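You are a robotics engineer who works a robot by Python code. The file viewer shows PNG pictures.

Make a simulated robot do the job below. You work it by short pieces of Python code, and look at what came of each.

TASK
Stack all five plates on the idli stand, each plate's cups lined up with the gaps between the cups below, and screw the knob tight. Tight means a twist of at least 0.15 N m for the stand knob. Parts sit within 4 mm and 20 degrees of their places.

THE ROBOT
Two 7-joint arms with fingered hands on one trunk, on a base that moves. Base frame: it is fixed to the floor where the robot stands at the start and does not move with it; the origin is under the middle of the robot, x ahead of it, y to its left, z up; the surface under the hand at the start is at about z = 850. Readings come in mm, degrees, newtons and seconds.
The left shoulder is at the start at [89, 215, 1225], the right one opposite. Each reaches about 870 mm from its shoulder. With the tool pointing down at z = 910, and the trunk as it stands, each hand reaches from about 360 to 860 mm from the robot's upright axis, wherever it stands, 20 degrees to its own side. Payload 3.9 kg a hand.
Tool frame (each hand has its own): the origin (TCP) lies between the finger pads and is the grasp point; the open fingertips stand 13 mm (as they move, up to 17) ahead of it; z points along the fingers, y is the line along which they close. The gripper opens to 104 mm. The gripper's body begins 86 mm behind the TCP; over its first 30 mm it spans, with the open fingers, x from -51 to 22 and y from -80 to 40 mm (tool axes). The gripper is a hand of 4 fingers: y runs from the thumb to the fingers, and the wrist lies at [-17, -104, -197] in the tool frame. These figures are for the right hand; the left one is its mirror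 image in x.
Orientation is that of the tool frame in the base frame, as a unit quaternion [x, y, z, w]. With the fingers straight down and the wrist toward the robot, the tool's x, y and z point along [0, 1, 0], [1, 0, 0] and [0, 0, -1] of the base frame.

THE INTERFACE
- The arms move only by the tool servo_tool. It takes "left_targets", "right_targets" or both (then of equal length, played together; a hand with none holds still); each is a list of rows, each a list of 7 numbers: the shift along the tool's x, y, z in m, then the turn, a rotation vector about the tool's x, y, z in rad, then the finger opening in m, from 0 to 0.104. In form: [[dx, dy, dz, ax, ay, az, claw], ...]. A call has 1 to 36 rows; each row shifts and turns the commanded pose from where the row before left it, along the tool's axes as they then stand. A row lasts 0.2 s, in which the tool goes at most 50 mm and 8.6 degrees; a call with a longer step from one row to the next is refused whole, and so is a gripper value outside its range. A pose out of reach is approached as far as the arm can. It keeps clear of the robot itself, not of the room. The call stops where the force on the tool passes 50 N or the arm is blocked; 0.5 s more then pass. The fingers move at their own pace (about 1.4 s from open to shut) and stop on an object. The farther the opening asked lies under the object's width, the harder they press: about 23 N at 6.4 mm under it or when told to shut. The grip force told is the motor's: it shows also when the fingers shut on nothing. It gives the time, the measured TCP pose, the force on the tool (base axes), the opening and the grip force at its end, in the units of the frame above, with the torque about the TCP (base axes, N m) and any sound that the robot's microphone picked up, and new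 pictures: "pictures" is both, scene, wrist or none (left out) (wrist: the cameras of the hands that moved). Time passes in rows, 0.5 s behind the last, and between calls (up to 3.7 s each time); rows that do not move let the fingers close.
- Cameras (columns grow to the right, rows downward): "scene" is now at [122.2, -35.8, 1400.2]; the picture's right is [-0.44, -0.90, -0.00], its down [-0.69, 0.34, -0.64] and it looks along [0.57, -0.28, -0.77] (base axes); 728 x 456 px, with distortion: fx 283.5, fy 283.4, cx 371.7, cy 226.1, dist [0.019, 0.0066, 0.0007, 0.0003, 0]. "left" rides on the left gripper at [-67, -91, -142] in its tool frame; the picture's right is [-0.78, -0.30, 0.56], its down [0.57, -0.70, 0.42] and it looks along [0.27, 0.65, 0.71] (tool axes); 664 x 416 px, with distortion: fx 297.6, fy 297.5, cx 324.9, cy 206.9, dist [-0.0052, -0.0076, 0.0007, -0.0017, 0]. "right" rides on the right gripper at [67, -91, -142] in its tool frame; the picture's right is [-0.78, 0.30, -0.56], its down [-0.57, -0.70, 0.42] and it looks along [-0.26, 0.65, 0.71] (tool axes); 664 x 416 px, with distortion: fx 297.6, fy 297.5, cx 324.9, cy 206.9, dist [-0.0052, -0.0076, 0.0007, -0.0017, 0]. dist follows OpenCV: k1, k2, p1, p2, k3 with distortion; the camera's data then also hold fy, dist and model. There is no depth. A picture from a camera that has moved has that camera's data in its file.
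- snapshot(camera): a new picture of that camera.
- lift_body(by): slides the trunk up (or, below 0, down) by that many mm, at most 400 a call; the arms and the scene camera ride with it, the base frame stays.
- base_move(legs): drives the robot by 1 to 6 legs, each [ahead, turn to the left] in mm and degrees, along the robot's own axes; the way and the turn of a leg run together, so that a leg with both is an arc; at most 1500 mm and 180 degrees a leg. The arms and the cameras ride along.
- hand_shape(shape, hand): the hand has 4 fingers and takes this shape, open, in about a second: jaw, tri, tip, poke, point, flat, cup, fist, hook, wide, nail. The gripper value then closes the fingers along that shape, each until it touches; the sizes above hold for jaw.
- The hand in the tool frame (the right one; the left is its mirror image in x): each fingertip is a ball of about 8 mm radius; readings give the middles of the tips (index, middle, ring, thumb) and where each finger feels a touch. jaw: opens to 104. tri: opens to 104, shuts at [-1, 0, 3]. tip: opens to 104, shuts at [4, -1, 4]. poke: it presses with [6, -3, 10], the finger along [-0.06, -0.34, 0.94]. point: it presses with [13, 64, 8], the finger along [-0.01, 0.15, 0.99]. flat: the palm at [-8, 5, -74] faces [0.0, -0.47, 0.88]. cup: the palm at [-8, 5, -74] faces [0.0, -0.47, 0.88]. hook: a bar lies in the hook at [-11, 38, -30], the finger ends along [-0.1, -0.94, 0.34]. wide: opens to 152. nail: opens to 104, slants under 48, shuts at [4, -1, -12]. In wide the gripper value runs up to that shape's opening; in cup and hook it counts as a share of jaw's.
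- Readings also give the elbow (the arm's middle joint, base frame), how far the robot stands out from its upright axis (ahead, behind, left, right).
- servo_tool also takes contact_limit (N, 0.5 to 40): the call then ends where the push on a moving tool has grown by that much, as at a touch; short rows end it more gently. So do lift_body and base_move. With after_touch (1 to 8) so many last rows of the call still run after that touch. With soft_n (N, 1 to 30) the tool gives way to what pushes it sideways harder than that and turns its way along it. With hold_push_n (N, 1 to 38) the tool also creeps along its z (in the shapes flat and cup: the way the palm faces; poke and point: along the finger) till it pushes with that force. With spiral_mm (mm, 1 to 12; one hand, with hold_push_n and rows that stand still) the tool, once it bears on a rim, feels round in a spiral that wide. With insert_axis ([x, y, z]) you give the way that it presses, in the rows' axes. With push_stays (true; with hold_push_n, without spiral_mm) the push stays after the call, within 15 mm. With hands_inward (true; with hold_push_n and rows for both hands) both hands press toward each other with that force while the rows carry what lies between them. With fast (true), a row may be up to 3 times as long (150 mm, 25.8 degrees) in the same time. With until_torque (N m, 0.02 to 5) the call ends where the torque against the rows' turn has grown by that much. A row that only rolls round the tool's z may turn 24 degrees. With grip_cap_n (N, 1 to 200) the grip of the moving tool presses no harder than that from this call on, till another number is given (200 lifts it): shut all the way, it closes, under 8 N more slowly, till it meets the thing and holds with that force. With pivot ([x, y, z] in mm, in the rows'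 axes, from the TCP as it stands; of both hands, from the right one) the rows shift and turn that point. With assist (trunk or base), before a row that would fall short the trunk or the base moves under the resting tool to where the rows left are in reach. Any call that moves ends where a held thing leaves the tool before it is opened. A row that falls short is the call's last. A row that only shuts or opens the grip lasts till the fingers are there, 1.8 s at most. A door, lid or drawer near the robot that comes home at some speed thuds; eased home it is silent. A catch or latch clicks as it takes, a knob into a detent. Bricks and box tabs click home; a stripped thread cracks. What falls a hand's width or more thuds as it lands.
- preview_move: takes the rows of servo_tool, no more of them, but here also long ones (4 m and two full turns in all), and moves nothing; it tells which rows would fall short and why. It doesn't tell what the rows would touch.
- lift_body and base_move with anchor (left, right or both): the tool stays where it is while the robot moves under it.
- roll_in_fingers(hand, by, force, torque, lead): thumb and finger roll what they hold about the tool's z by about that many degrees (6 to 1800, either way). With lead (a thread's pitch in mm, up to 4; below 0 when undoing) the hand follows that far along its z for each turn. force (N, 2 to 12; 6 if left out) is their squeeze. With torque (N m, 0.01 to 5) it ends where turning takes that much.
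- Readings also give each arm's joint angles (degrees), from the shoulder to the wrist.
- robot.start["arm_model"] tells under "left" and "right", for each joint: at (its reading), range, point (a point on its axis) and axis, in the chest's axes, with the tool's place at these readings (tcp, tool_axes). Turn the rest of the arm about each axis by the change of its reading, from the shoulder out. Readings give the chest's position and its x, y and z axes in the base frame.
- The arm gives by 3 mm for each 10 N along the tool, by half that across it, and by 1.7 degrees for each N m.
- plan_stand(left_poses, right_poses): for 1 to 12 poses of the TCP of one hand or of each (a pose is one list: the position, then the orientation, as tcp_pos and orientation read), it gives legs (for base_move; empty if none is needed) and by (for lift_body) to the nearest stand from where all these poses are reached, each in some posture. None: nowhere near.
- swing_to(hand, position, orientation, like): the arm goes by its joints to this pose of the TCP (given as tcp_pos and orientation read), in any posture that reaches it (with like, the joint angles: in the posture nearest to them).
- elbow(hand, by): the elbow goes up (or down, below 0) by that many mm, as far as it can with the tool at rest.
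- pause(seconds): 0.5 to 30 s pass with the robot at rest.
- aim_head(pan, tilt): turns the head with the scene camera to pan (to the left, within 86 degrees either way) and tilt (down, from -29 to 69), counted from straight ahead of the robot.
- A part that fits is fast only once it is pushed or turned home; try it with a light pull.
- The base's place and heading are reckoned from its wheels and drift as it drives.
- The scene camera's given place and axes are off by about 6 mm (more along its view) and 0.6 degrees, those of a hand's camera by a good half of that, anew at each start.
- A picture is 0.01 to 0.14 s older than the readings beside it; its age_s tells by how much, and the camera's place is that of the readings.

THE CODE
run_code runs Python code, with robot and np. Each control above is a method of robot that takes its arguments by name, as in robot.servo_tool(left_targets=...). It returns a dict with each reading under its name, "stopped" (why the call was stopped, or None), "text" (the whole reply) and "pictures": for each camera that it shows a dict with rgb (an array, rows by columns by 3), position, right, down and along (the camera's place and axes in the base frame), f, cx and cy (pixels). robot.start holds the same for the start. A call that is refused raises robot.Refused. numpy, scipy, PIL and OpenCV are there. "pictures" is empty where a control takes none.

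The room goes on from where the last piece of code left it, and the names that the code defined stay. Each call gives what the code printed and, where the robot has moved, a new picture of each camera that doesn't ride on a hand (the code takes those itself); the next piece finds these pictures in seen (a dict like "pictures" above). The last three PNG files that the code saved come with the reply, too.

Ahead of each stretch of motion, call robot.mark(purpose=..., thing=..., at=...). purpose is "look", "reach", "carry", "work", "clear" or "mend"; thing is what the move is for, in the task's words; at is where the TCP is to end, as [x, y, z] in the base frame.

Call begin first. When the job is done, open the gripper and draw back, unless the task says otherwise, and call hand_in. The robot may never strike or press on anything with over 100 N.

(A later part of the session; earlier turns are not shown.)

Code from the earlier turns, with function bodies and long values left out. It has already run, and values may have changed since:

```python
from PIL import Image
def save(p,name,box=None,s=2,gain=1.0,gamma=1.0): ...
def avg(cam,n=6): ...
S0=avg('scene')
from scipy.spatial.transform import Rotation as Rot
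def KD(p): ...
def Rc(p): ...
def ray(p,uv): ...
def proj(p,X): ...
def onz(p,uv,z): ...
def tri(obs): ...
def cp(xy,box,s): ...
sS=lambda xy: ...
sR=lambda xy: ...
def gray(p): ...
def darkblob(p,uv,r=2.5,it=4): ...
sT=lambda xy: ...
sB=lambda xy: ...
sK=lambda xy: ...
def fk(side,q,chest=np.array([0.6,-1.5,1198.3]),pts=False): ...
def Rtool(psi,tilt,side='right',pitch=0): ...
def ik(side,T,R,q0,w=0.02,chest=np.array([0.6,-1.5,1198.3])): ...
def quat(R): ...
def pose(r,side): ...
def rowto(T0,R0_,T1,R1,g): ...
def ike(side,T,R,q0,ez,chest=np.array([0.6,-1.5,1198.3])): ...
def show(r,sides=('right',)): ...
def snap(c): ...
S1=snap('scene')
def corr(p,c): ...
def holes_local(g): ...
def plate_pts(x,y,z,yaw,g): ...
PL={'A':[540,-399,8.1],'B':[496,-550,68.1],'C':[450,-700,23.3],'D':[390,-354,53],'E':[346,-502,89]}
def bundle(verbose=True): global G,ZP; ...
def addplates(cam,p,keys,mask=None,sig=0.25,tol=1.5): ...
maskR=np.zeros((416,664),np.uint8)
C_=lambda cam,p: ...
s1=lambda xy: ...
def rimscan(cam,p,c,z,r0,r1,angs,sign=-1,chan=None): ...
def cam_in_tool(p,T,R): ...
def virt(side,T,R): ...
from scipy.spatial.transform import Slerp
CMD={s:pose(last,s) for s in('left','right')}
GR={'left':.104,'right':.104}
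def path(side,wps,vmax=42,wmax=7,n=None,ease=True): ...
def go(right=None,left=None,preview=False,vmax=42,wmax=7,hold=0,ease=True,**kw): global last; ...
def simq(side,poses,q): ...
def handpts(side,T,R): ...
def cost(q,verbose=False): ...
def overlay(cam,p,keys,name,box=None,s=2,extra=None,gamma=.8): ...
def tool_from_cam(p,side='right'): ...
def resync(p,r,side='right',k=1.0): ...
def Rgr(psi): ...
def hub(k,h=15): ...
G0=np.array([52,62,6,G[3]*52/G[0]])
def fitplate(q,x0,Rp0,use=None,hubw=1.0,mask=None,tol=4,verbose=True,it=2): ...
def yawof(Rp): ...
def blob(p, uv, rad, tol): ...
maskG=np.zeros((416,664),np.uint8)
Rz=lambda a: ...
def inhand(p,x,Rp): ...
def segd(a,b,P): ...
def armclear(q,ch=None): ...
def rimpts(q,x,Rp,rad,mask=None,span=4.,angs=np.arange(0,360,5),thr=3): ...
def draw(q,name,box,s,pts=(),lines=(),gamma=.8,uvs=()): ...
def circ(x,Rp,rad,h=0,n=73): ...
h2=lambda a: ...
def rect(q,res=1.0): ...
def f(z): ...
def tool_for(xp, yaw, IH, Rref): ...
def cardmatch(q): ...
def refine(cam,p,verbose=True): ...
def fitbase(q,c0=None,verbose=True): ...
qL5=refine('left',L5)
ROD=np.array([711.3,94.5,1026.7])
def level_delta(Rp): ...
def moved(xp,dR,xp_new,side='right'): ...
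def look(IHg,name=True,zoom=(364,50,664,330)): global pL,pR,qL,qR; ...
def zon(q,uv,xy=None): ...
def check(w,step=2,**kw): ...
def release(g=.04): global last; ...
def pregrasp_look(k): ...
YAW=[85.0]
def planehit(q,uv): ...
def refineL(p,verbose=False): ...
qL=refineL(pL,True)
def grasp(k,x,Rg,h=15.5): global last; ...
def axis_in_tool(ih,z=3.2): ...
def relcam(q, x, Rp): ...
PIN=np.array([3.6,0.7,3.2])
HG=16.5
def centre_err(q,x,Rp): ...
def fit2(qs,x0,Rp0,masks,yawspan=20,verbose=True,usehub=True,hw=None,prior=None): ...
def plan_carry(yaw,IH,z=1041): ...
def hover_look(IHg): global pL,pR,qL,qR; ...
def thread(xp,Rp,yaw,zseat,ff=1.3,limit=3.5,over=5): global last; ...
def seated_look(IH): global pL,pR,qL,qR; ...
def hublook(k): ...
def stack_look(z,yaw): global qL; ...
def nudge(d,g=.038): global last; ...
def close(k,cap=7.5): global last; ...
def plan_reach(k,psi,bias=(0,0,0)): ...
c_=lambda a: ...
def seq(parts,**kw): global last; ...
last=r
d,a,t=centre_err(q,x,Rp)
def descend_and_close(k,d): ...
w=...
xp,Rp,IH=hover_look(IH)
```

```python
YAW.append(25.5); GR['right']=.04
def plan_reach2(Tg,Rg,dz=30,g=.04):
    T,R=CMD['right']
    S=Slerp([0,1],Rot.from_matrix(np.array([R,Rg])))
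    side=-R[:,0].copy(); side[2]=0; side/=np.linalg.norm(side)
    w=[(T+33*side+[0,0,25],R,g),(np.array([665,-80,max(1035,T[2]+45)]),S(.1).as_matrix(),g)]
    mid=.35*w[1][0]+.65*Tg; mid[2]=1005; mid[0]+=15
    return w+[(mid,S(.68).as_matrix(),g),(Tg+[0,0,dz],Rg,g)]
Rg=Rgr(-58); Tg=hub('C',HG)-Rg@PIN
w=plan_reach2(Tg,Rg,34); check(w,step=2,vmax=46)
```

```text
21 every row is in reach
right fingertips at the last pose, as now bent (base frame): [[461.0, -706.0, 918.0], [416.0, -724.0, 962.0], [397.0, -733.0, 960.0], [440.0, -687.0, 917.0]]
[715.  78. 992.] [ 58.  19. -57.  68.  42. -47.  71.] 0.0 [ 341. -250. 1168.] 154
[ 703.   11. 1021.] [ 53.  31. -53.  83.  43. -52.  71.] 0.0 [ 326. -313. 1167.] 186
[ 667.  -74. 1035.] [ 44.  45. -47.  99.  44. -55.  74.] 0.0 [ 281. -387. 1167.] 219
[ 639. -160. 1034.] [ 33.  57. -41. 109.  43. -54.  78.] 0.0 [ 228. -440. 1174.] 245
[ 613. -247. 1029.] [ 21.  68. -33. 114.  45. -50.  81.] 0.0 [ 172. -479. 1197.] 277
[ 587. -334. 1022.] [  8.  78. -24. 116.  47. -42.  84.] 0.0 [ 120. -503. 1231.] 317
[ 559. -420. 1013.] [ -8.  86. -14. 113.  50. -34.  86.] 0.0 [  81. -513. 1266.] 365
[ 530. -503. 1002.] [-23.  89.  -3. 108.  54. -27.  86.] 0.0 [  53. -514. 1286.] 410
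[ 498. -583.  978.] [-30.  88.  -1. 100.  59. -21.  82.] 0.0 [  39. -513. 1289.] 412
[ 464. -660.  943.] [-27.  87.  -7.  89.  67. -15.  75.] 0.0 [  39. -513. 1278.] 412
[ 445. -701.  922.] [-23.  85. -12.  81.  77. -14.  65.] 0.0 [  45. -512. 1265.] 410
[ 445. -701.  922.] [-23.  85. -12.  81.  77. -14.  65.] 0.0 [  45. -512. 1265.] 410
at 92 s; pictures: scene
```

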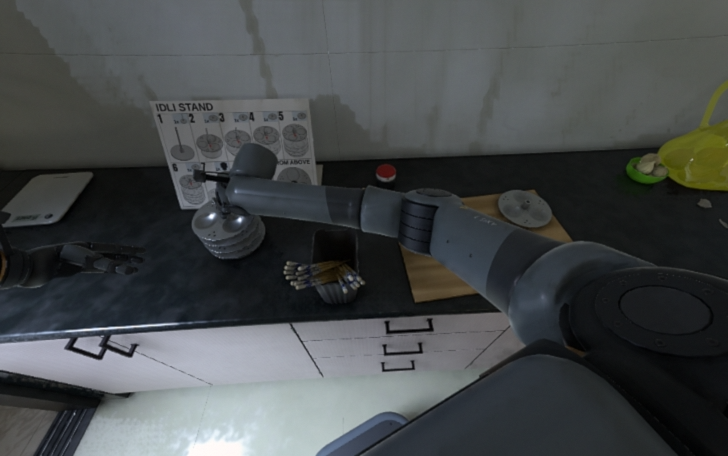

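```python
Rg=Rgr(-50); Tg=hub('C',HG)-Rg@PIN
w=plan_reach2(Tg,Rg,40)
pv=robot.preview_move(right_targets=path('right',w,46)[0]); print(pv['text'])
if 'every row' in pv['text']:
    robot.mark(purpose='clear',thing='fourth plate',at=[float(a) for a in w[0][0].round()])
    release()
    robot.mark(purpose='reach',thing='fifth plate',at=[float(a) for a in Tg.round()])
    r=go(right=w,vmax=46)
    pR=snap('right'); RC5=pR; q=C_('right',pR); x,Rp=fit2([q],hub('C',0),Rz(PL['C'][2]),[maskG|maskR],yawspan=5)
    draw(q,'r.png',(0,0,664,416),2,holes_local(G0)@Rp.T+x,[circ(x,Rp,75)]); d,a,t=centre_err(q,x,Rp)
    xl,Rl=stack_look(963.4,25)
```

```text
every row is in reach
right fingertips at the last pose, as now bent (base frame): [[462.0, -705.0, 924.0], [420.0, -729.0, 969.0], [403.0, -740.0, 966.0], [439.0, -689.0, 923.0]]
released None 38.6 [-0.2, 0.7, -0.1]
right meas-cmd [ 2.43 -3.37 -4.49] [-0.04 -0.12  0.28]
t 98.6 stopped None
  right tcp_pos [447.8, -705.1, 923.6]
  right orientation [0.909, 0.324, 0.232, -0.12]
  right force [0.3, 0.5, -0.6]
  right moment [-0.01, 0.01, 0.02]
  right grip_width 38.7
  right grasp_force 0.1
  right fingertips [[8.6, 27.0, 5.7], [-11.2, -3.3, -46.4], [-30.3, -7.0, -54.2], [-1.0, -29.1, 2.3]]
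  right joint angles [-16.5, 82.5, -8.6, 73.1, 106.1, -22.7, 26.4]
  right elbow [58.5, -511.4, 1252.3]
  right joints allow a turn about the tool's z of : [0.0, -40.0]
  robot x, y, heading : [-2.5, 0.4, 0.2]
  chest position : [-0.3, -1.3, 1297.2]
plate [ 446.98 -698.03  870.53] tilt [0.24 0.06] yaw 23.0 n [(5, 35)] med 0.04
axis in tool [ 3.33 -4.93  3.2 ] height 52.5 shift needed [ -4.05   4.08 -35.75]
plate [711.33  95.29 963.37] tilt [-0.06 -0.06] yaw 24.9 n [(9, 36)] med 0.05
at 99 s; pictures: scene, r.png, l.png
```

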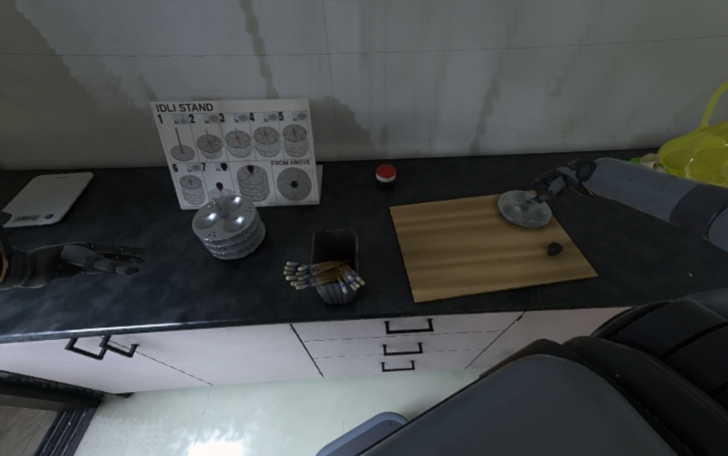

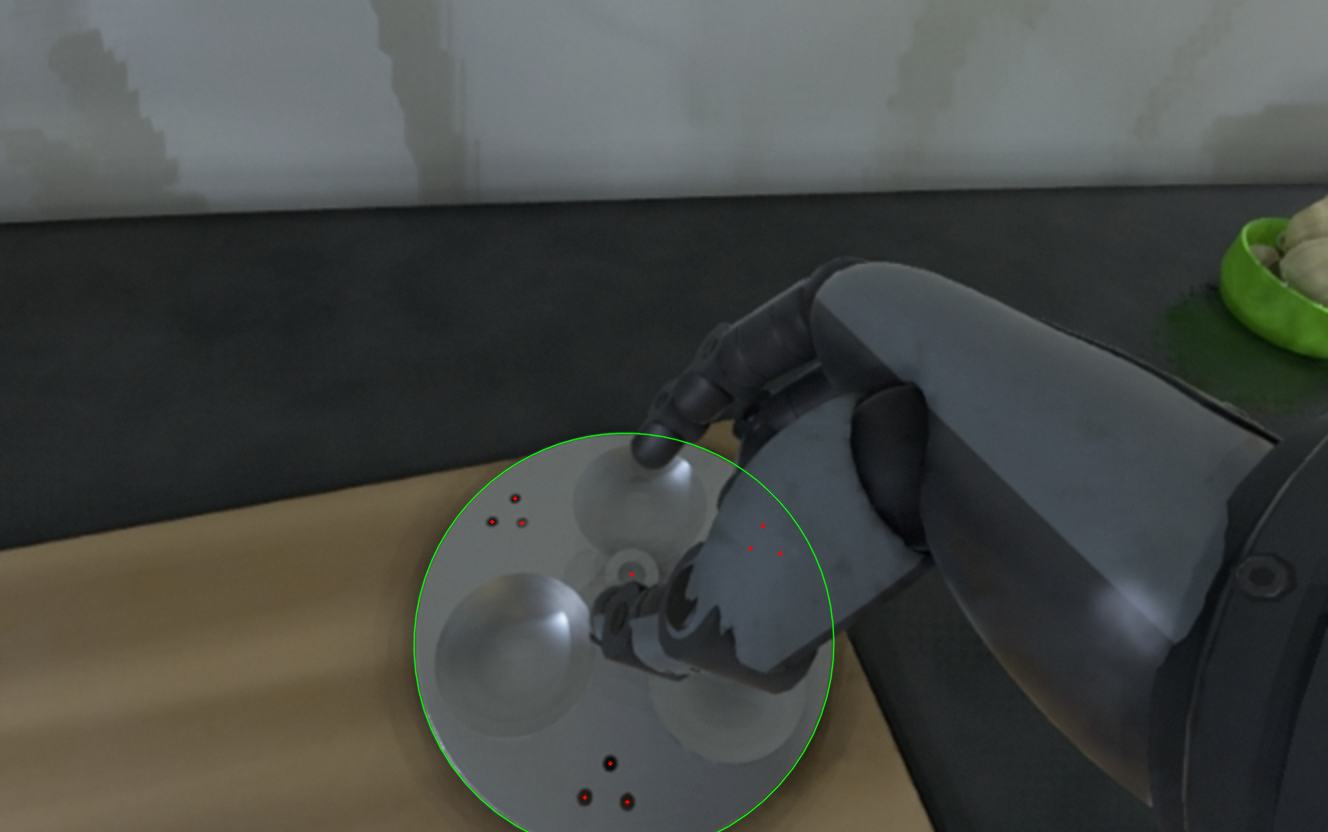

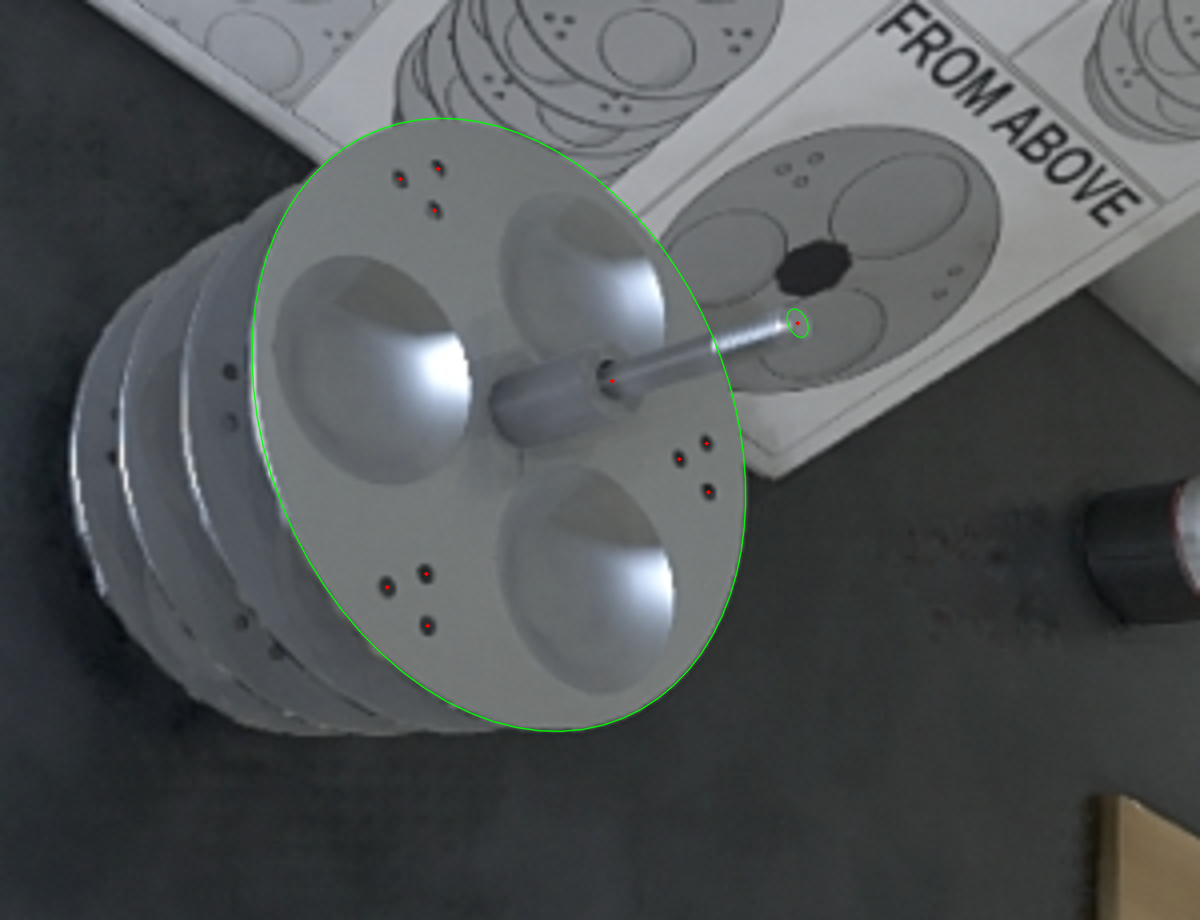

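```python
YAW[3]=24.9; PL['C']=[x[0],x[1],23.]
def descend_and_close(k,d):
    T,R=CMD['right']
    seq([([(T+[d[0],d[1],-10],R,.04)],12,False),([(T+d+[0,0,-.5],R,.038)],12,False)])
    for i in range(3):
        d,a,t,e=hublook(k)
        if -.8<e<.7 and 14<t<18.3 and abs(a[1]-.8)<2.5: return close(k)
        if i<2: nudge(np.array([d[0],d[1],d[2] if abs(d[2])>1.3 else 0])*.7)
IH=descend_and_close('C',d)
if IH is not None:
    w=plan_carry(86-2,IH); check(w,step=2)
```

```text
meas-cmd [ 3.37 -2.35 -3.54]
t 99.9 stopped None
  right tcp_pos [444.7, -700.0, 888.3]
  right orientation [0.909, 0.324, 0.232, -0.121]
  right force [0.8, 0.2, 0.6]
  right moment [-0.01, 0.03, -0.02]
  right grip_width 37.2
  right grasp_force 0.0
  right fingertips [[9.4, 26.1, 5.0], [-11.2, -3.3, -46.4], [-30.3, -7.0, -54.2], [0.4, -28.3, 2.4]]
  right joint angles [-13.3, 77.5, -11.4, 70.4, 103.4, -21.6, 24.6]
  right elbow [59.5, -505.0, 1225.3]
  right joints allow a turn about the tool's z of : [0.0, 0.0]
  robot x, y, heading : [-2.5, 0.4, 0.2]
  chest position : [-0.2, -1.5, 1297.2]
plate [ 447.84 -697.7   869.93] tilt [ 0.32 -0.02] yaw 23.0 n [(7, 40)] med 0.05
axis in tool [1.84 1.78 3.2 ] height 15.0 shift needed [-0.56 -1.78  0.59]
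sideways error -1.71
plate [ 446.74 -697.79  872.15] tilt [0.2 0.1] yaw 23.0 n [(7, 40)] med 0.05
axis in tool [3.52 1.3  3.2 ] height 16.1 shift needed [ 0.28 -0.53  0.32]
sideways error -0.19
t 102.1 stopped None
  right tcp_pos [444.1, -701.1, 887.1]
  right orientation [0.909, 0.324, 0.232, -0.121]
  right force [-0.7, 0.2, -0.3]
  right moment [-0.02, 0.04, -0.03]
  right grip_width 12.4
  right grasp_force 8.1
  right fingertips [[7.8, 8.3, 4.2], [-10.9, -3.2, -51.1], [-29.8, -7.2, -58.7], [-1.1, -17.9, 2.6]]
  right joint angles [-13.2, 77.4, -11.1, 70.1, 103.6, -21.9, 24.1]
  right elbow [61.0, -504.4, 1225.5]
  left_mean force : [0.02, -0.06, -0.02]
  right_mean force : [-0.22, 0.14, 0.14]
  right_touch : [[5.4, 5.0, 3.0], None, None, [0.9, -12.4, 3.3]]
  right joints allow a turn about the tool's z of : [0.0, 0.0]
  robot x, y, heading : [-2.5, 0.4, 0.2]
  chest position : [-0.3, -1.4, 1297.2]
plate [ 443.19 -695.56  872.19] tilt [0.25 0.07] yaw 23.4 n [(7, 37)] med 0.05
axis in tool (array([ 1.8, -2.7,  3.2]), np.float64(15.483732553868222))
resync [ 2.45 -1.52 -3.61] [ 0.03 -0.03  0.27]  cam-read [-1.44  1.36  2.25]
heading 10.8
25 every row is in reach
right fingertips at the last pose, as now bent (base frame): [[722.0, 102.0, 1062.0], [721.0, 57.0, 1100.0], [720.0, 36.0, 1098.0], [697.0, 89.0, 1061.0]]
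[ 444. -700.  903.] [-16.  80. -10.  73. 104. -21.  27.] 0.0 [  56. -509. 1241.] 408
[ 452. -688.  952.] [-22.  86.  -2.  78. 109. -25.  25.] 0.0 [  49. -513. 1272.] 410
[ 483. -626.  990.] [-28.  94.   1.  89. 109. -22.  31.] 0.0 [  57. -514. 1314.] 412
[ 521. -541. 1017.] [-24. 102.  -5. 100. 100. -18.  46.] 0.0 [  78. -509. 1349.] 410
[ 547. -465. 1037.] [-12.  99. -10. 108.  86. -23.  57.] 0.0 [  85. -512. 1334.] 407
[ 565. -391. 1054.] [ -0.  93. -15. 113.  76. -32.  62.] 0.0 [  99. -513. 1305.] 391
[ 580. -314. 1069.] [ 12.  85. -22. 117.  70. -41.  64.] 0.0 [ 127. -508. 1269.] 352
[ 596. -237. 1079.] [ 25.  75. -29. 118.  64. -49.  66.] 0.0 [ 171. -492. 1235.] 319
[ 614. -160. 1085.] [ 35.  64. -37. 114.  61. -55.  65.] 0.0 [ 223. -460. 1210.] 290
[ 640.  -85. 1085.] [ 45.  53. -43. 106.  58. -58.  64.] 0.0 [ 275. -414. 1196.] 262
[ 673.  -11. 1083.] [ 55.  40. -49.  93.  58. -57.  61.] 0.0 [ 322. -353. 1196.] 238
[ 703.   59. 1080.] [ 63.  28. -52.  76.  61. -55.  54.] 0.0 [ 355. -283. 1209.] 218
[ 715.   92. 1060.] [ 66.  21. -54.  66.  60. -52.  52.] 0.0 [ 361. -245. 1210.] 201
[ 715.   92. 1060.] [ 66.  21. -54.  66.  60. -52.  52.] 0.0 [ 361. -245. 1210.] 201
at 102 s; pictures: scene, r.png
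```

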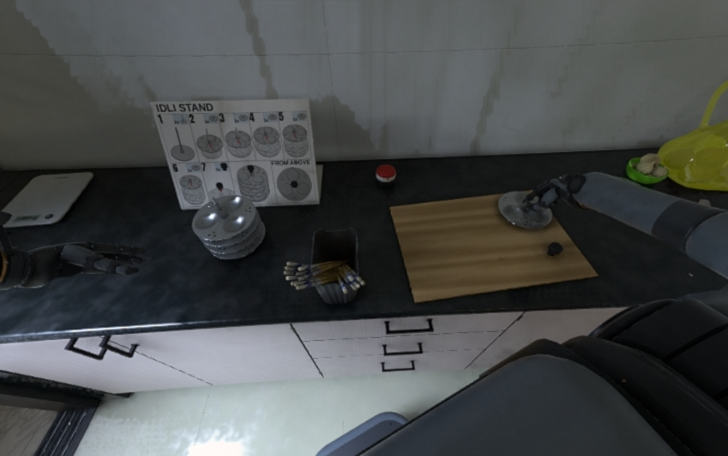

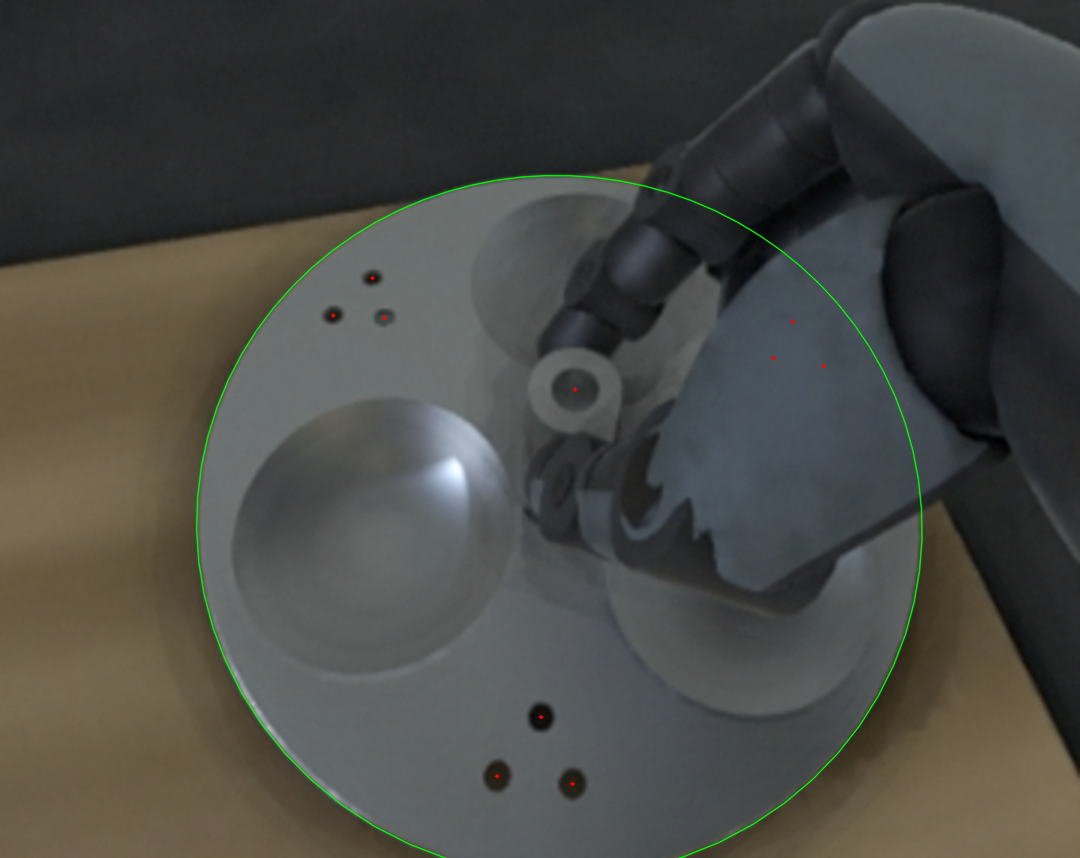

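```python
robot.mark(purpose='carry',thing='fifth plate',at=[float(a) for a in (w[-1][0]-[0,0,53]).round()])
r=seq([([w[0]],18,False)])
pR=snap('right'); q=C_('right',pR); T,R=tool_from_cam(pR); x,Rp=fit2([q],T+R@IH[0],R@IH[1],[maskG]); ih=relcam(q,x,Rp); a,t=axis_in_tool(ih); print(a,t)
if r['stopped'] is None and a[0]>1.2:
    IH=ih
    w=plan_carry(86-2,IH)[1:]
    r=go(right=w)
    xp,Rp,IH=hover_look(IH); print(xp-ROD)
```

```text
meas-cmd [0.22 1.82 0.67]
t 103.0 stopped None
  right tcp_pos [444.6, -698.6, 923.9]
  right orientation [0.909, 0.325, 0.232, -0.12]
  right force [-0.5, 0.3, -1.3]
  right moment [-0.04, -0.02, 0.01]
  right grip_width 10.7
  right grasp_force 7.7
  right fingertips [[7.8, 8.3, 4.2], [-11.1, -3.0, -56.2], [-29.9, -4.9, -63.1], [-1.1, -17.6, 3.2]]
  right joint angles [-18.3, 83.9, -9.4, 75.3, 106.3, -20.5, 28.2]
  right elbow [52.6, -511.7, 1261.2]
  right_touch : [[5.9, 3.9, 3.4], None, None, [0.7, -12.6, 2.6]]
  right joints allow a turn about the tool's z of : [0.0, 0.0]
  robot x, y, heading : [-2.5, 0.4, 0.2]
  chest position : [0.9, -0.4, 1298.5]
plate [ 444.36 -695.05  905.48] tilt [-2.33  1.04] yaw 23.3 n [(7, 38)] med 0.05
[ 2.12 -2.74  3.2 ] 16.003420174103724
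heading 10.8
right meas-cmd [ 0.5  -0.01  3.53] [ 0.24 -0.41 -0.03]
t 108.1 stopped None
  right tcp_pos [715.3, 91.7, 1064.0]
  right orientation [0.626, 0.737, 0.122, -0.224]
  right force [0.4, 0.1, -1.0]
  right moment [-0.04, -0.04, 0.0]
  right grip_width 11.0
  right grasp_force 7.3
  right fingertips [[7.8, 8.3, 4.2], [-10.6, -2.3, -56.9], [-30.1, -4.1, -64.0], [-0.2, -17.8, 2.8]]
  right joint angles [67.4, 19.9, -53.2, 64.2, 61.5, -54.5, 51.0]
  right elbow [360.4, -235.5, 1214.2]
  right_touch : [[6.0, 4.4, 3.7], None, None, [2.3, -12.1, 2.8]]
  right joints allow a turn about the tool's z of : [50.0, -50.0]
  robot x, y, heading : [-2.5, 0.4, 0.2]
  chest position : [0.6, -0.1, 1295.7]
right card pts 6 corr [-0.17 -0.02 -0.61 -0.    0.   -0.04] rms px 0.2
left pts 12 [ 0.18  0.02 -0.15 -0.01 -0.02  0.01] 0.11
plate [ 711.01   93.17 1046.19] tilt [1.21 0.07] yaw 81.7 n [(7, 37)] med 0.06
axis in tool (array([ 2.03, -2.36,  3.2 ]), np.float64(16.257407921557345))
plate [ 711.16   93.34 1045.6 ] tilt [ 1.27 -0.19] yaw 81.8 n [(7, 37), (9, 28)] med 0.11
plate [ 710.47   94.9  1046.29] tilt [ 1.19 -0.36] yaw 81.7 n [(9, 28)] med 0.07
[-0.22 -1.24 19.19]
at 108 s; pictures: scene, r.png, l.png
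```

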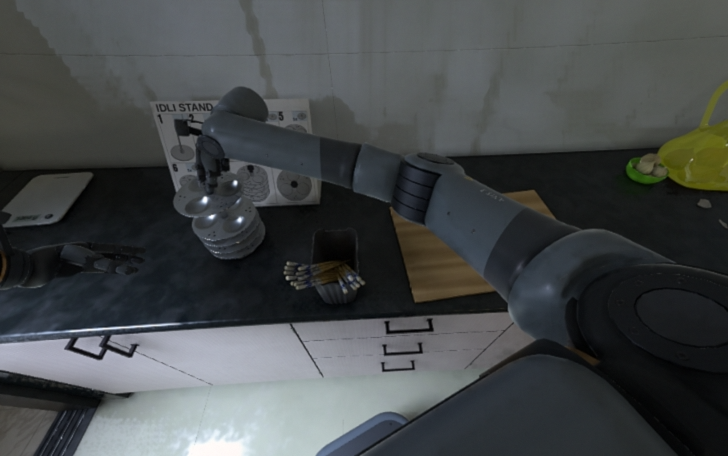

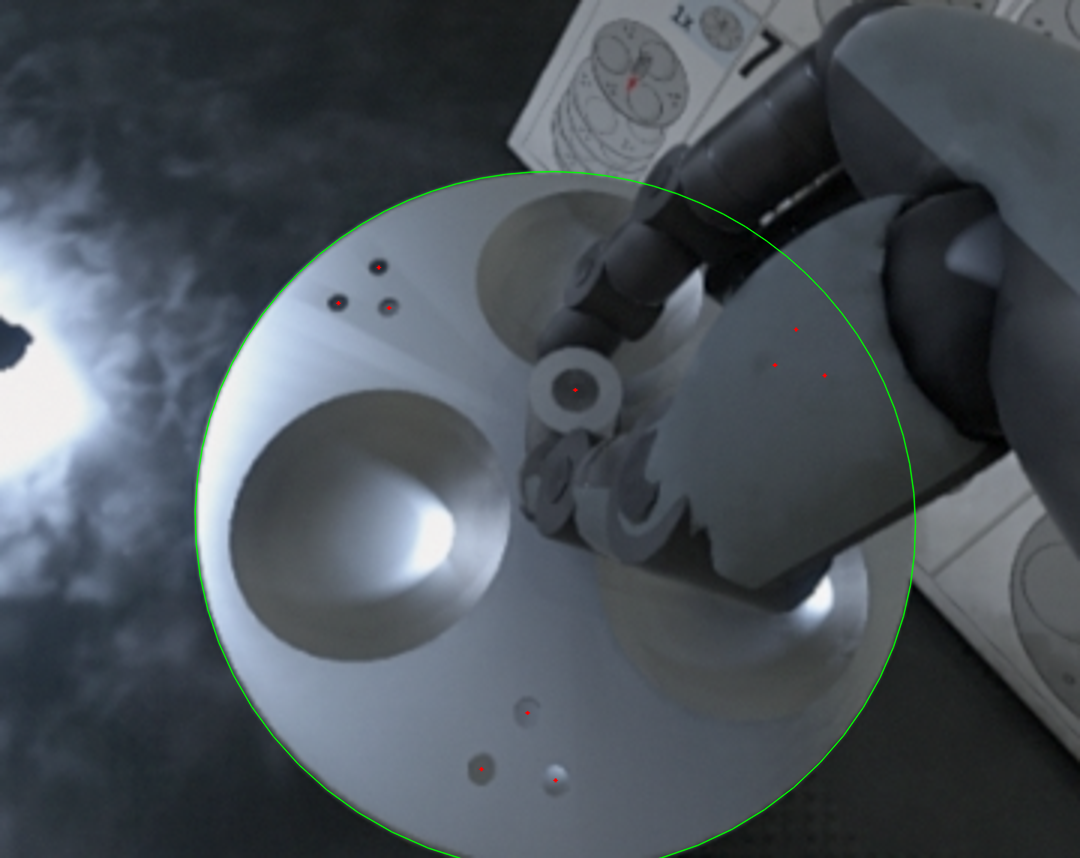

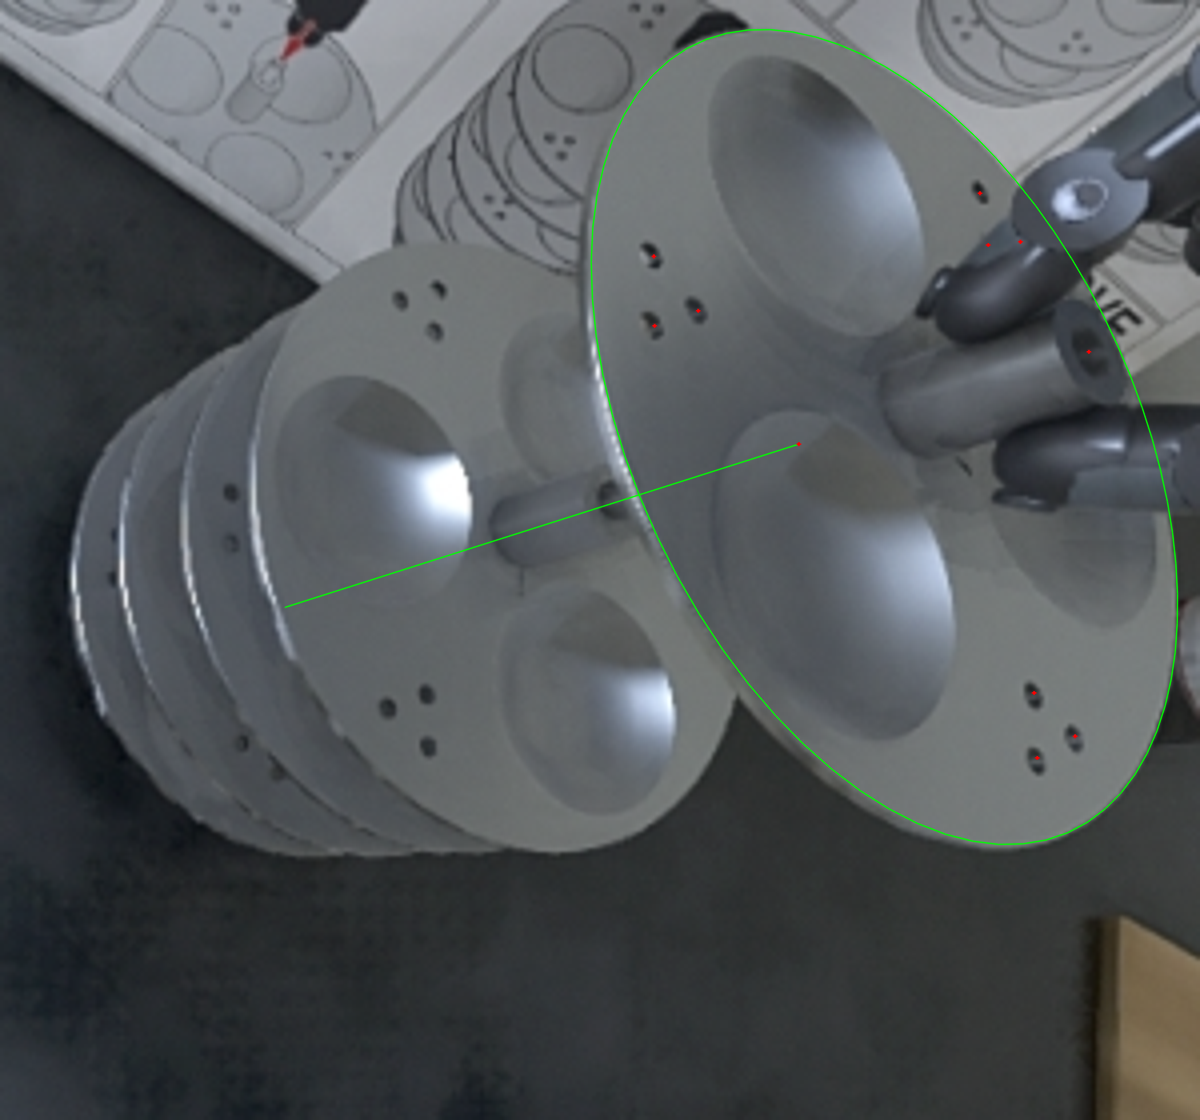

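```python
r=thread(xp+[-.2,.6,0],Rp,87,990.4)
out=seated_look(IH)
```

```text
rows 12 yaw fix 5.3
meas-end [ 1.22 -0.73  7.34]
t 111.4 stopped stopped in row 12 (right hand): the force on the tool changed by as much as was asked; the commanded pose now lies on the row's line, as far along as the tool got
  right tcp_pos [716.3, 92.2, 1007.4]
  right orientation [0.59, 0.767, 0.118, -0.221]
  right force [-0.5, 0.0, -0.4]
  right moment [-0.02, 0.02, 0.03]
  right grip_width 12.1
  right grasp_force 7.6
  right fingertips [[7.8, 8.3, 4.2], [-10.6, -2.3, -56.9], [-30.1, -4.1, -64.0], [-0.2, -17.8, 2.8]]
  right joint angles [65.8, 16.1, -55.4, 55.7, 66.4, -47.9, 38.9]
  right elbow [359.0, -220.3, 1200.3]
  right_touch : [[6.3, 4.2, 2.5], None, None, [0.9, -11.9, 2.9]]
  right joints allow a turn about the tool's z of : [50.0, -30.0]
  robot x, y, heading : [-2.5, 0.4, 0.2]
  chest position : [-1.5, -0.7, 1297.5]
  stopped in row 12 (right hand) : the force on the tool changed by as much as was asked; the commanded pose now lies on the row's line, as far along as the tool got
plate [712.81  94.56 989.63] tilt [-0.31 -0.02] yaw 86.6 n [(6, 34)] med 0.04
plate [711.1   95.99 990.29] tilt [-0.07 -0.07] yaw 86.7 n [(7, 32)] med 0.04
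at 111 s; pictures: scene, r.png, l.png
```

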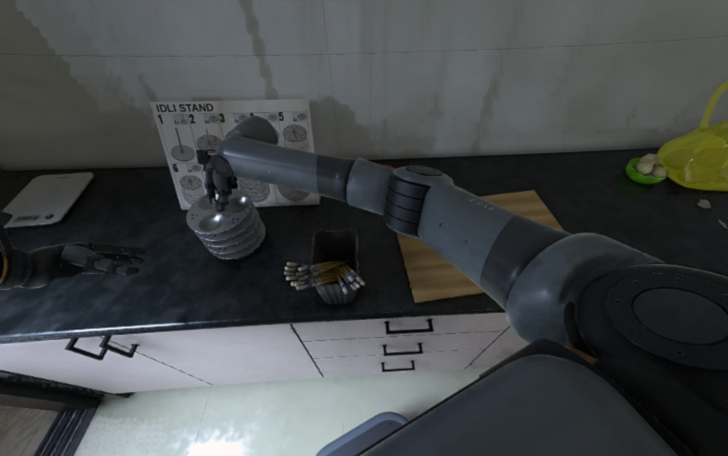

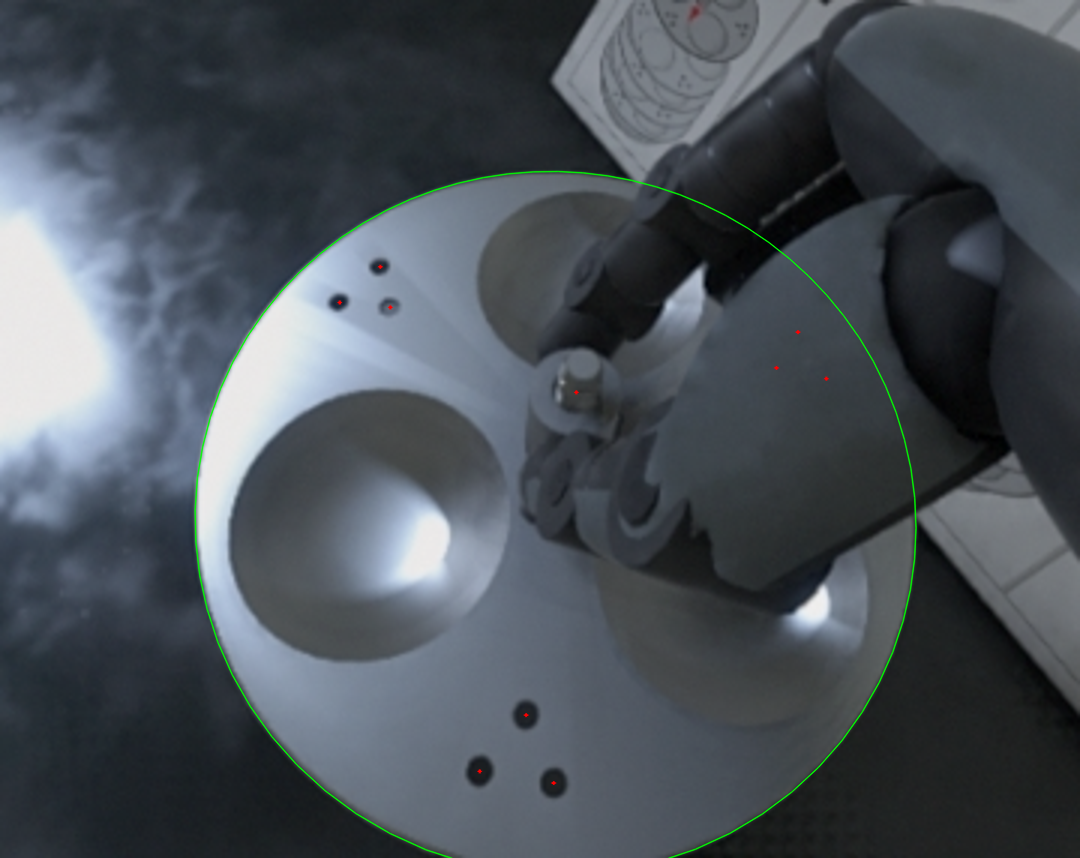

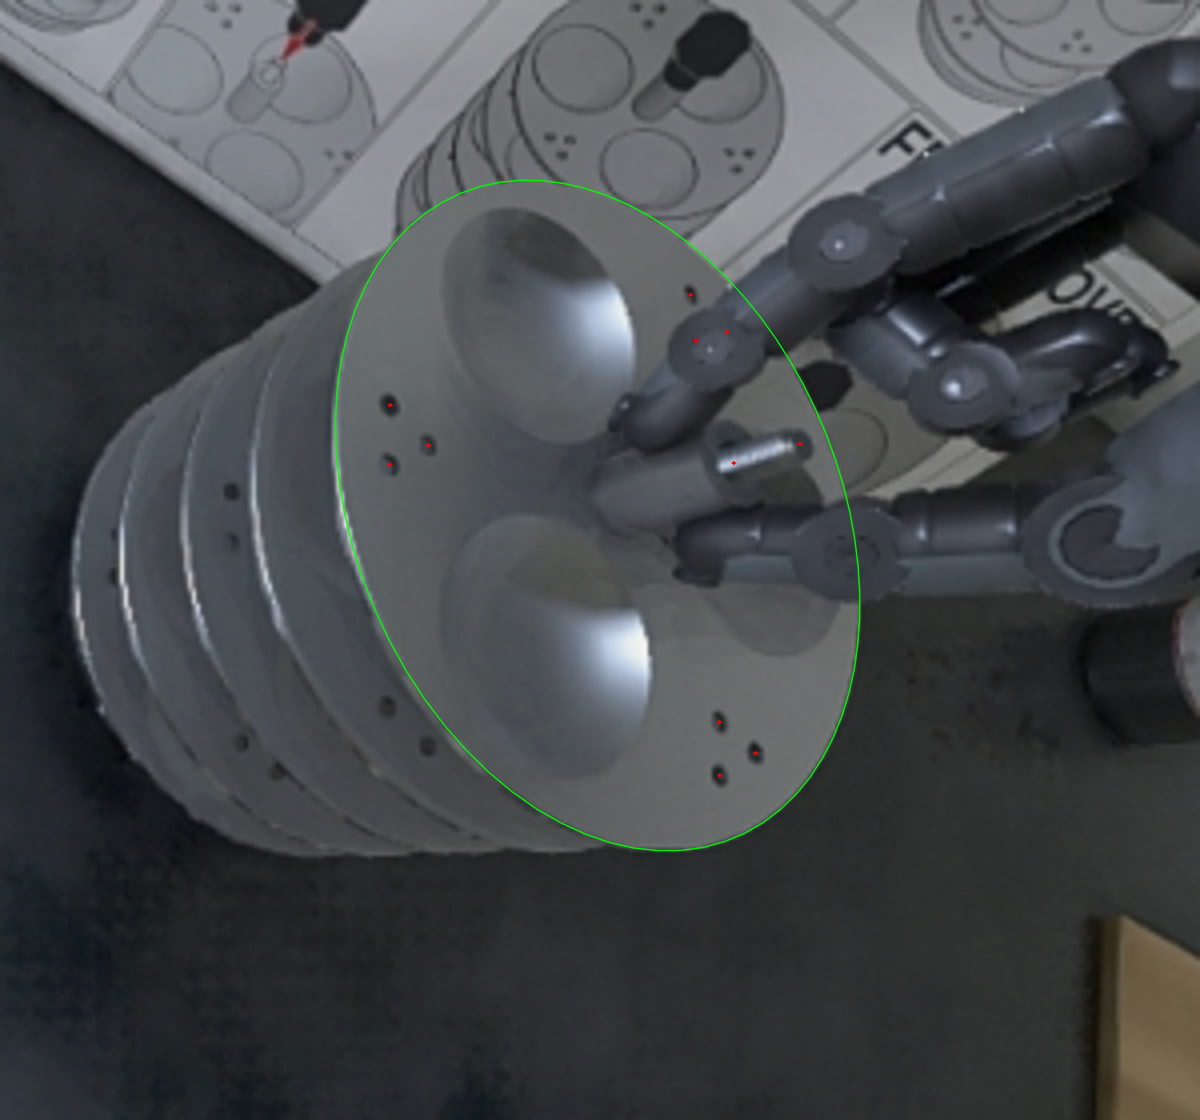

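```python
YAW.append(86.7)
pS=snap('scene'); qS=C_('scene',pS)
a=draw(C_('scene',S0),None,(558,208,594,244),18,gamma=.55); b=draw(C_('scene',S1),None,(537,231,573,267),18,gamma=.55)
Image.fromarray(np.hstack([a,b])).save('a.png')
a=draw(qL5,None,(535,145,575,180),18,gamma=1); b=draw(qL,None,(535,145,575,180),18,gamma=1)
Image.fromarray(np.hstack([a,b])).save('b.png')
im,_,_=rect(qL5,.25); Image.fromarray(np.clip(im[600:1200,300:1700]*1.8,0,255).astype(np.uint8)).save('c.png')
```

```text
at 111 s; pictures: a.png, b.png, c.png
```

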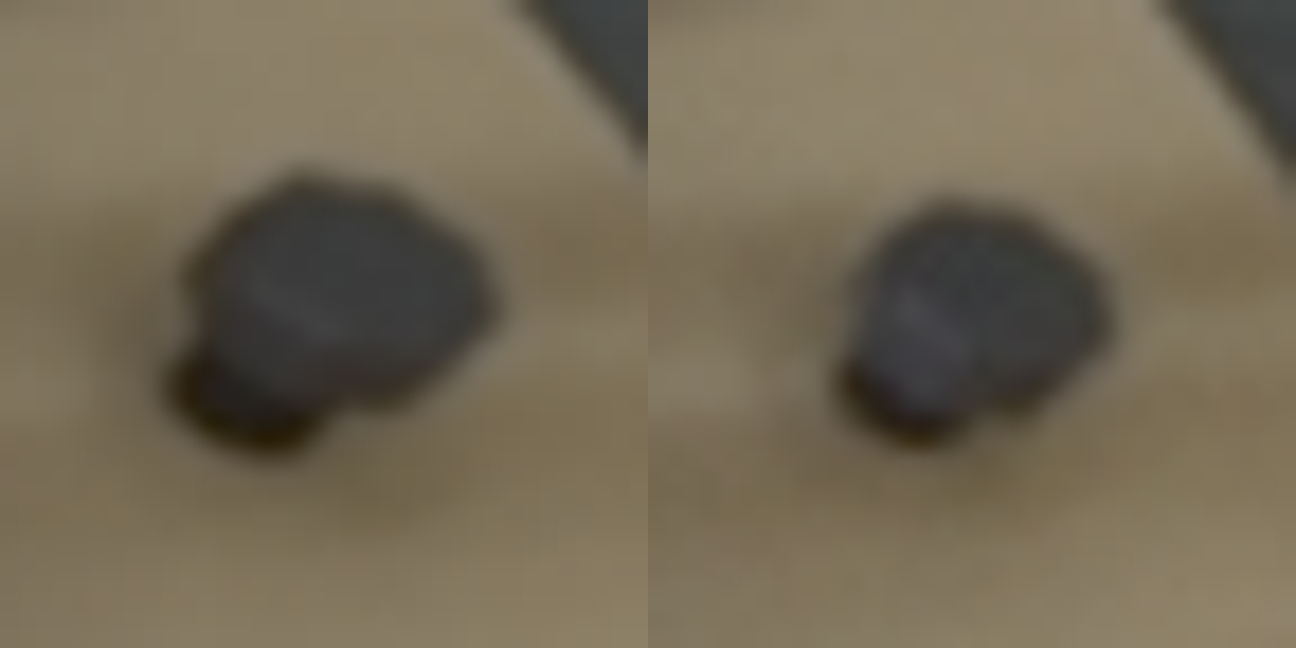

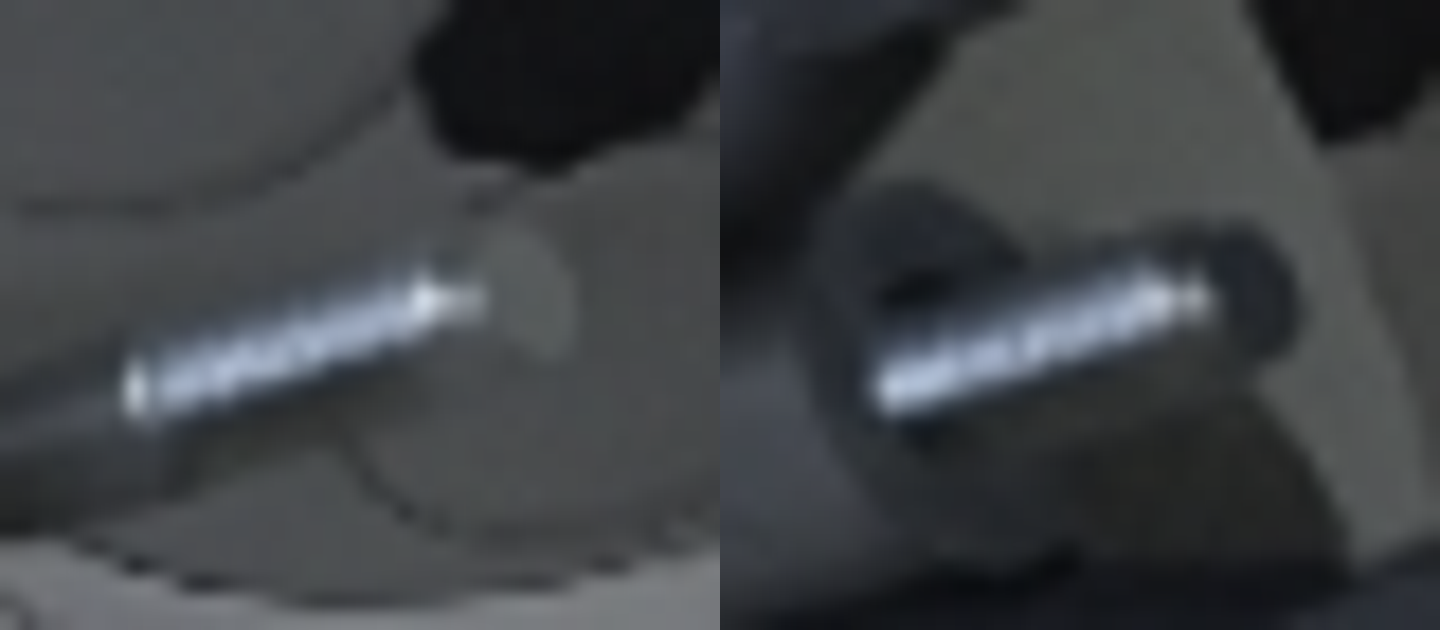

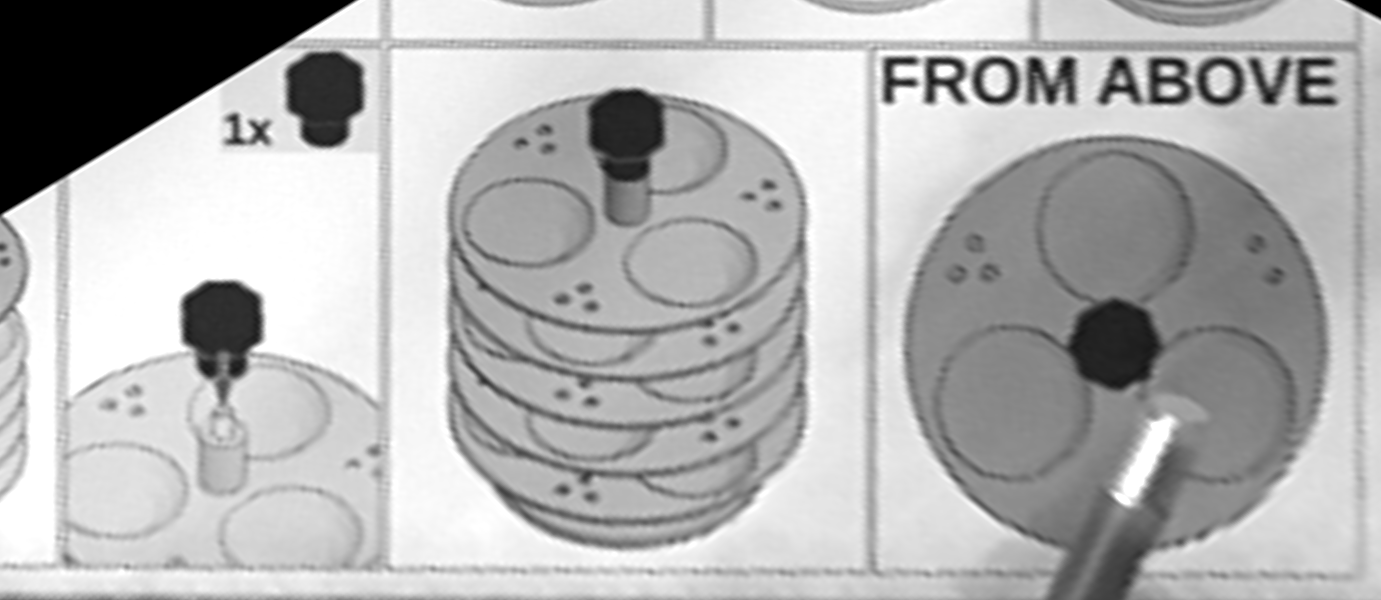

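```python
KB=[]
for q_,uv_top,uv_bot in ((C_('scene',S0),cp((372,265),(558,208),18),cp((256,390),(558,208),18)),(C_('scene',S1),cp((1003-648,285),(537,231),18),cp((912-648,385),(537,231),18))):
    print(onz(q_,uv_top,886),onz(q_,uv_bot,856)); KB.append(onz(q_,uv_top,886))
KN=np.mean(KB,0); print(KN)
Rv=lambda psi:Rtool(psi,0)
PINK=np.array([4.,0,3.7])
GR['right']=.04
Rg=Rv(-35); Tg=np.array([KN[0],KN[1],880])-Rg@PINK
w=plan_reach2(Tg,Rg,50,.05); w[-1]=(w[-1][0],w[-1][1],.06); check(w,step=2,vmax=46)
c0=CMD['right']; PR=path('right',w,46)[1]; qk=simq('right',PR,np.array(last['right_joint angles']))[-1][0]
CMD['right']=(Tg,Rg); Th=np.array([ROD[0],ROD[1],1066]); 
ps=path('right',[(Tg+[5,0,40],Rg,0),((480,-440,1040),Rv(-15),0),((620,-140,1100),Rv(20),0),(Th,Rv(40),0)])[1]; CMD['right']=c0
for (T,R),(q,e,el) in list(zip(ps,simq('right',ps,qk)))[::3]+[(ps[-1],simq('right',ps,qk)[-1])]: print(T.round(0),q.round(0),round(e,1),el.round(0),round(armclear(q)))
```

```text
[ 299.97 -655.8   886.  ] [ 301.35 -659.55  856.  ]
[ 300.22 -655.19  886.  ] [ 301.37 -658.6   856.  ]
[ 300.1  -655.49  886.  ]
22 every row is in reach
right fingertips at the last pose, as now bent (base frame): [[308.0, -657.0, 933.0], [288.0, -666.0, 994.0], [276.0, -680.0, 1001.0], [282.0, -648.0, 934.0]]
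[ 721.   81. 1019.] [ 66.  18. -54.  57.  68. -49.  38.] 0.0 [ 361. -230. 1206.] 189
[ 714.   16. 1043.] [ 62.  29. -52.  70.  67. -54.  41.] 0.0 [ 351. -291. 1205.] 218
[ 671.  -67. 1052.] [ 52.  45. -48.  91.  65. -57.  47.] 0.0 [ 310. -374. 1198.] 251
[ 632. -146. 1050.] [ 43.  58. -44. 105.  64. -58.  52.] 0.0 [ 258. -434. 1206.] 277
[ 588. -223. 1044.] [ 32.  72. -38. 115.  63. -56.  56.] 0.0 [ 198. -480. 1231.] 297
[ 542. -299. 1034.] [ 18.  88. -32. 123.  63. -48.  61.] 0.0 [ 135. -508. 1283.] 312
[ 495. -374. 1021.] [  6. 109. -33. 127.  60. -29.  72.] 0.0 [  97. -502. 1379.] 339
[ 447. -447. 1007.] [ 10. 122. -54. 127.  40. -14.  93.] 0.0 [  82. -480. 1434.] 375
[ 399. -519.  989.] [ 30. 125. -84. 121.  16.  -8. 109.] 0.0 [  54. -480. 1434.] 398
[ 350. -588.  964.] [  60.  126. -120.  112.   -3.   -6.  119.] 0.0 [  21. -484. 1411.] 397
[ 307. -647.  939.] [  86.  129. -147.  101.  -12.   -3.  122.] 0.0 [  -6. -485. 1379.] 400
[ 298. -659.  934.] [  87.  129. -147.   95.  -42.    1.  152.] 2.8 [  -2. -487. 1378.] 400
[ 299. -659.  899.] [  80.  119. -147.   92.  -53.   -6.  172.] 12.8 [  45. -498. 1381.] 399
[ 332. -635.  966.] [  84.  130. -136.   96.  -61.    9.  168.] 0.0 [  -3. -485. 1384.] 400
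[ 410. -540. 1010.] [  5. 129. -58. 110. -43.   1. 172.] 0.0 [  81. -464. 1461.] 402
[ 483. -435. 1042.] [-24. 143. -23. 114. -28.  -2. 172.] 0.0 [ 152. -414. 1499.] 359
[ 535. -336. 1070.] [-31. 147.  -5. 110. -28.   4. 172.] 4.8 [ 180. -395. 1501.] 330
[ 582. -230. 1093.] [-47. 147.  22. 100. -34.  13. 172.] 16.0 [ 215. -394. 1475.] 320
[ 627. -123. 1100.] [-66. 147.  50.  92. -46.  17. 172.] 42.2 [ 244. -399. 1432.] 310
[ 670.  -16. 1090.] [-66. 147.  56. 113.  47. -14.  77.] 114.2 [ 245. -398. 1435.] 296
[ 707.   82. 1070.] [-66. 147.  57. 114.  38. -11.  82.] 203.6 [ 245. -397. 1435.] 292
[ 711.   95. 1066.] [-66. 147.  58. 114.  38. -10.  82.] 215.9 [ 245. -397. 1435.] 292
at 111 s; pictures: scene
```

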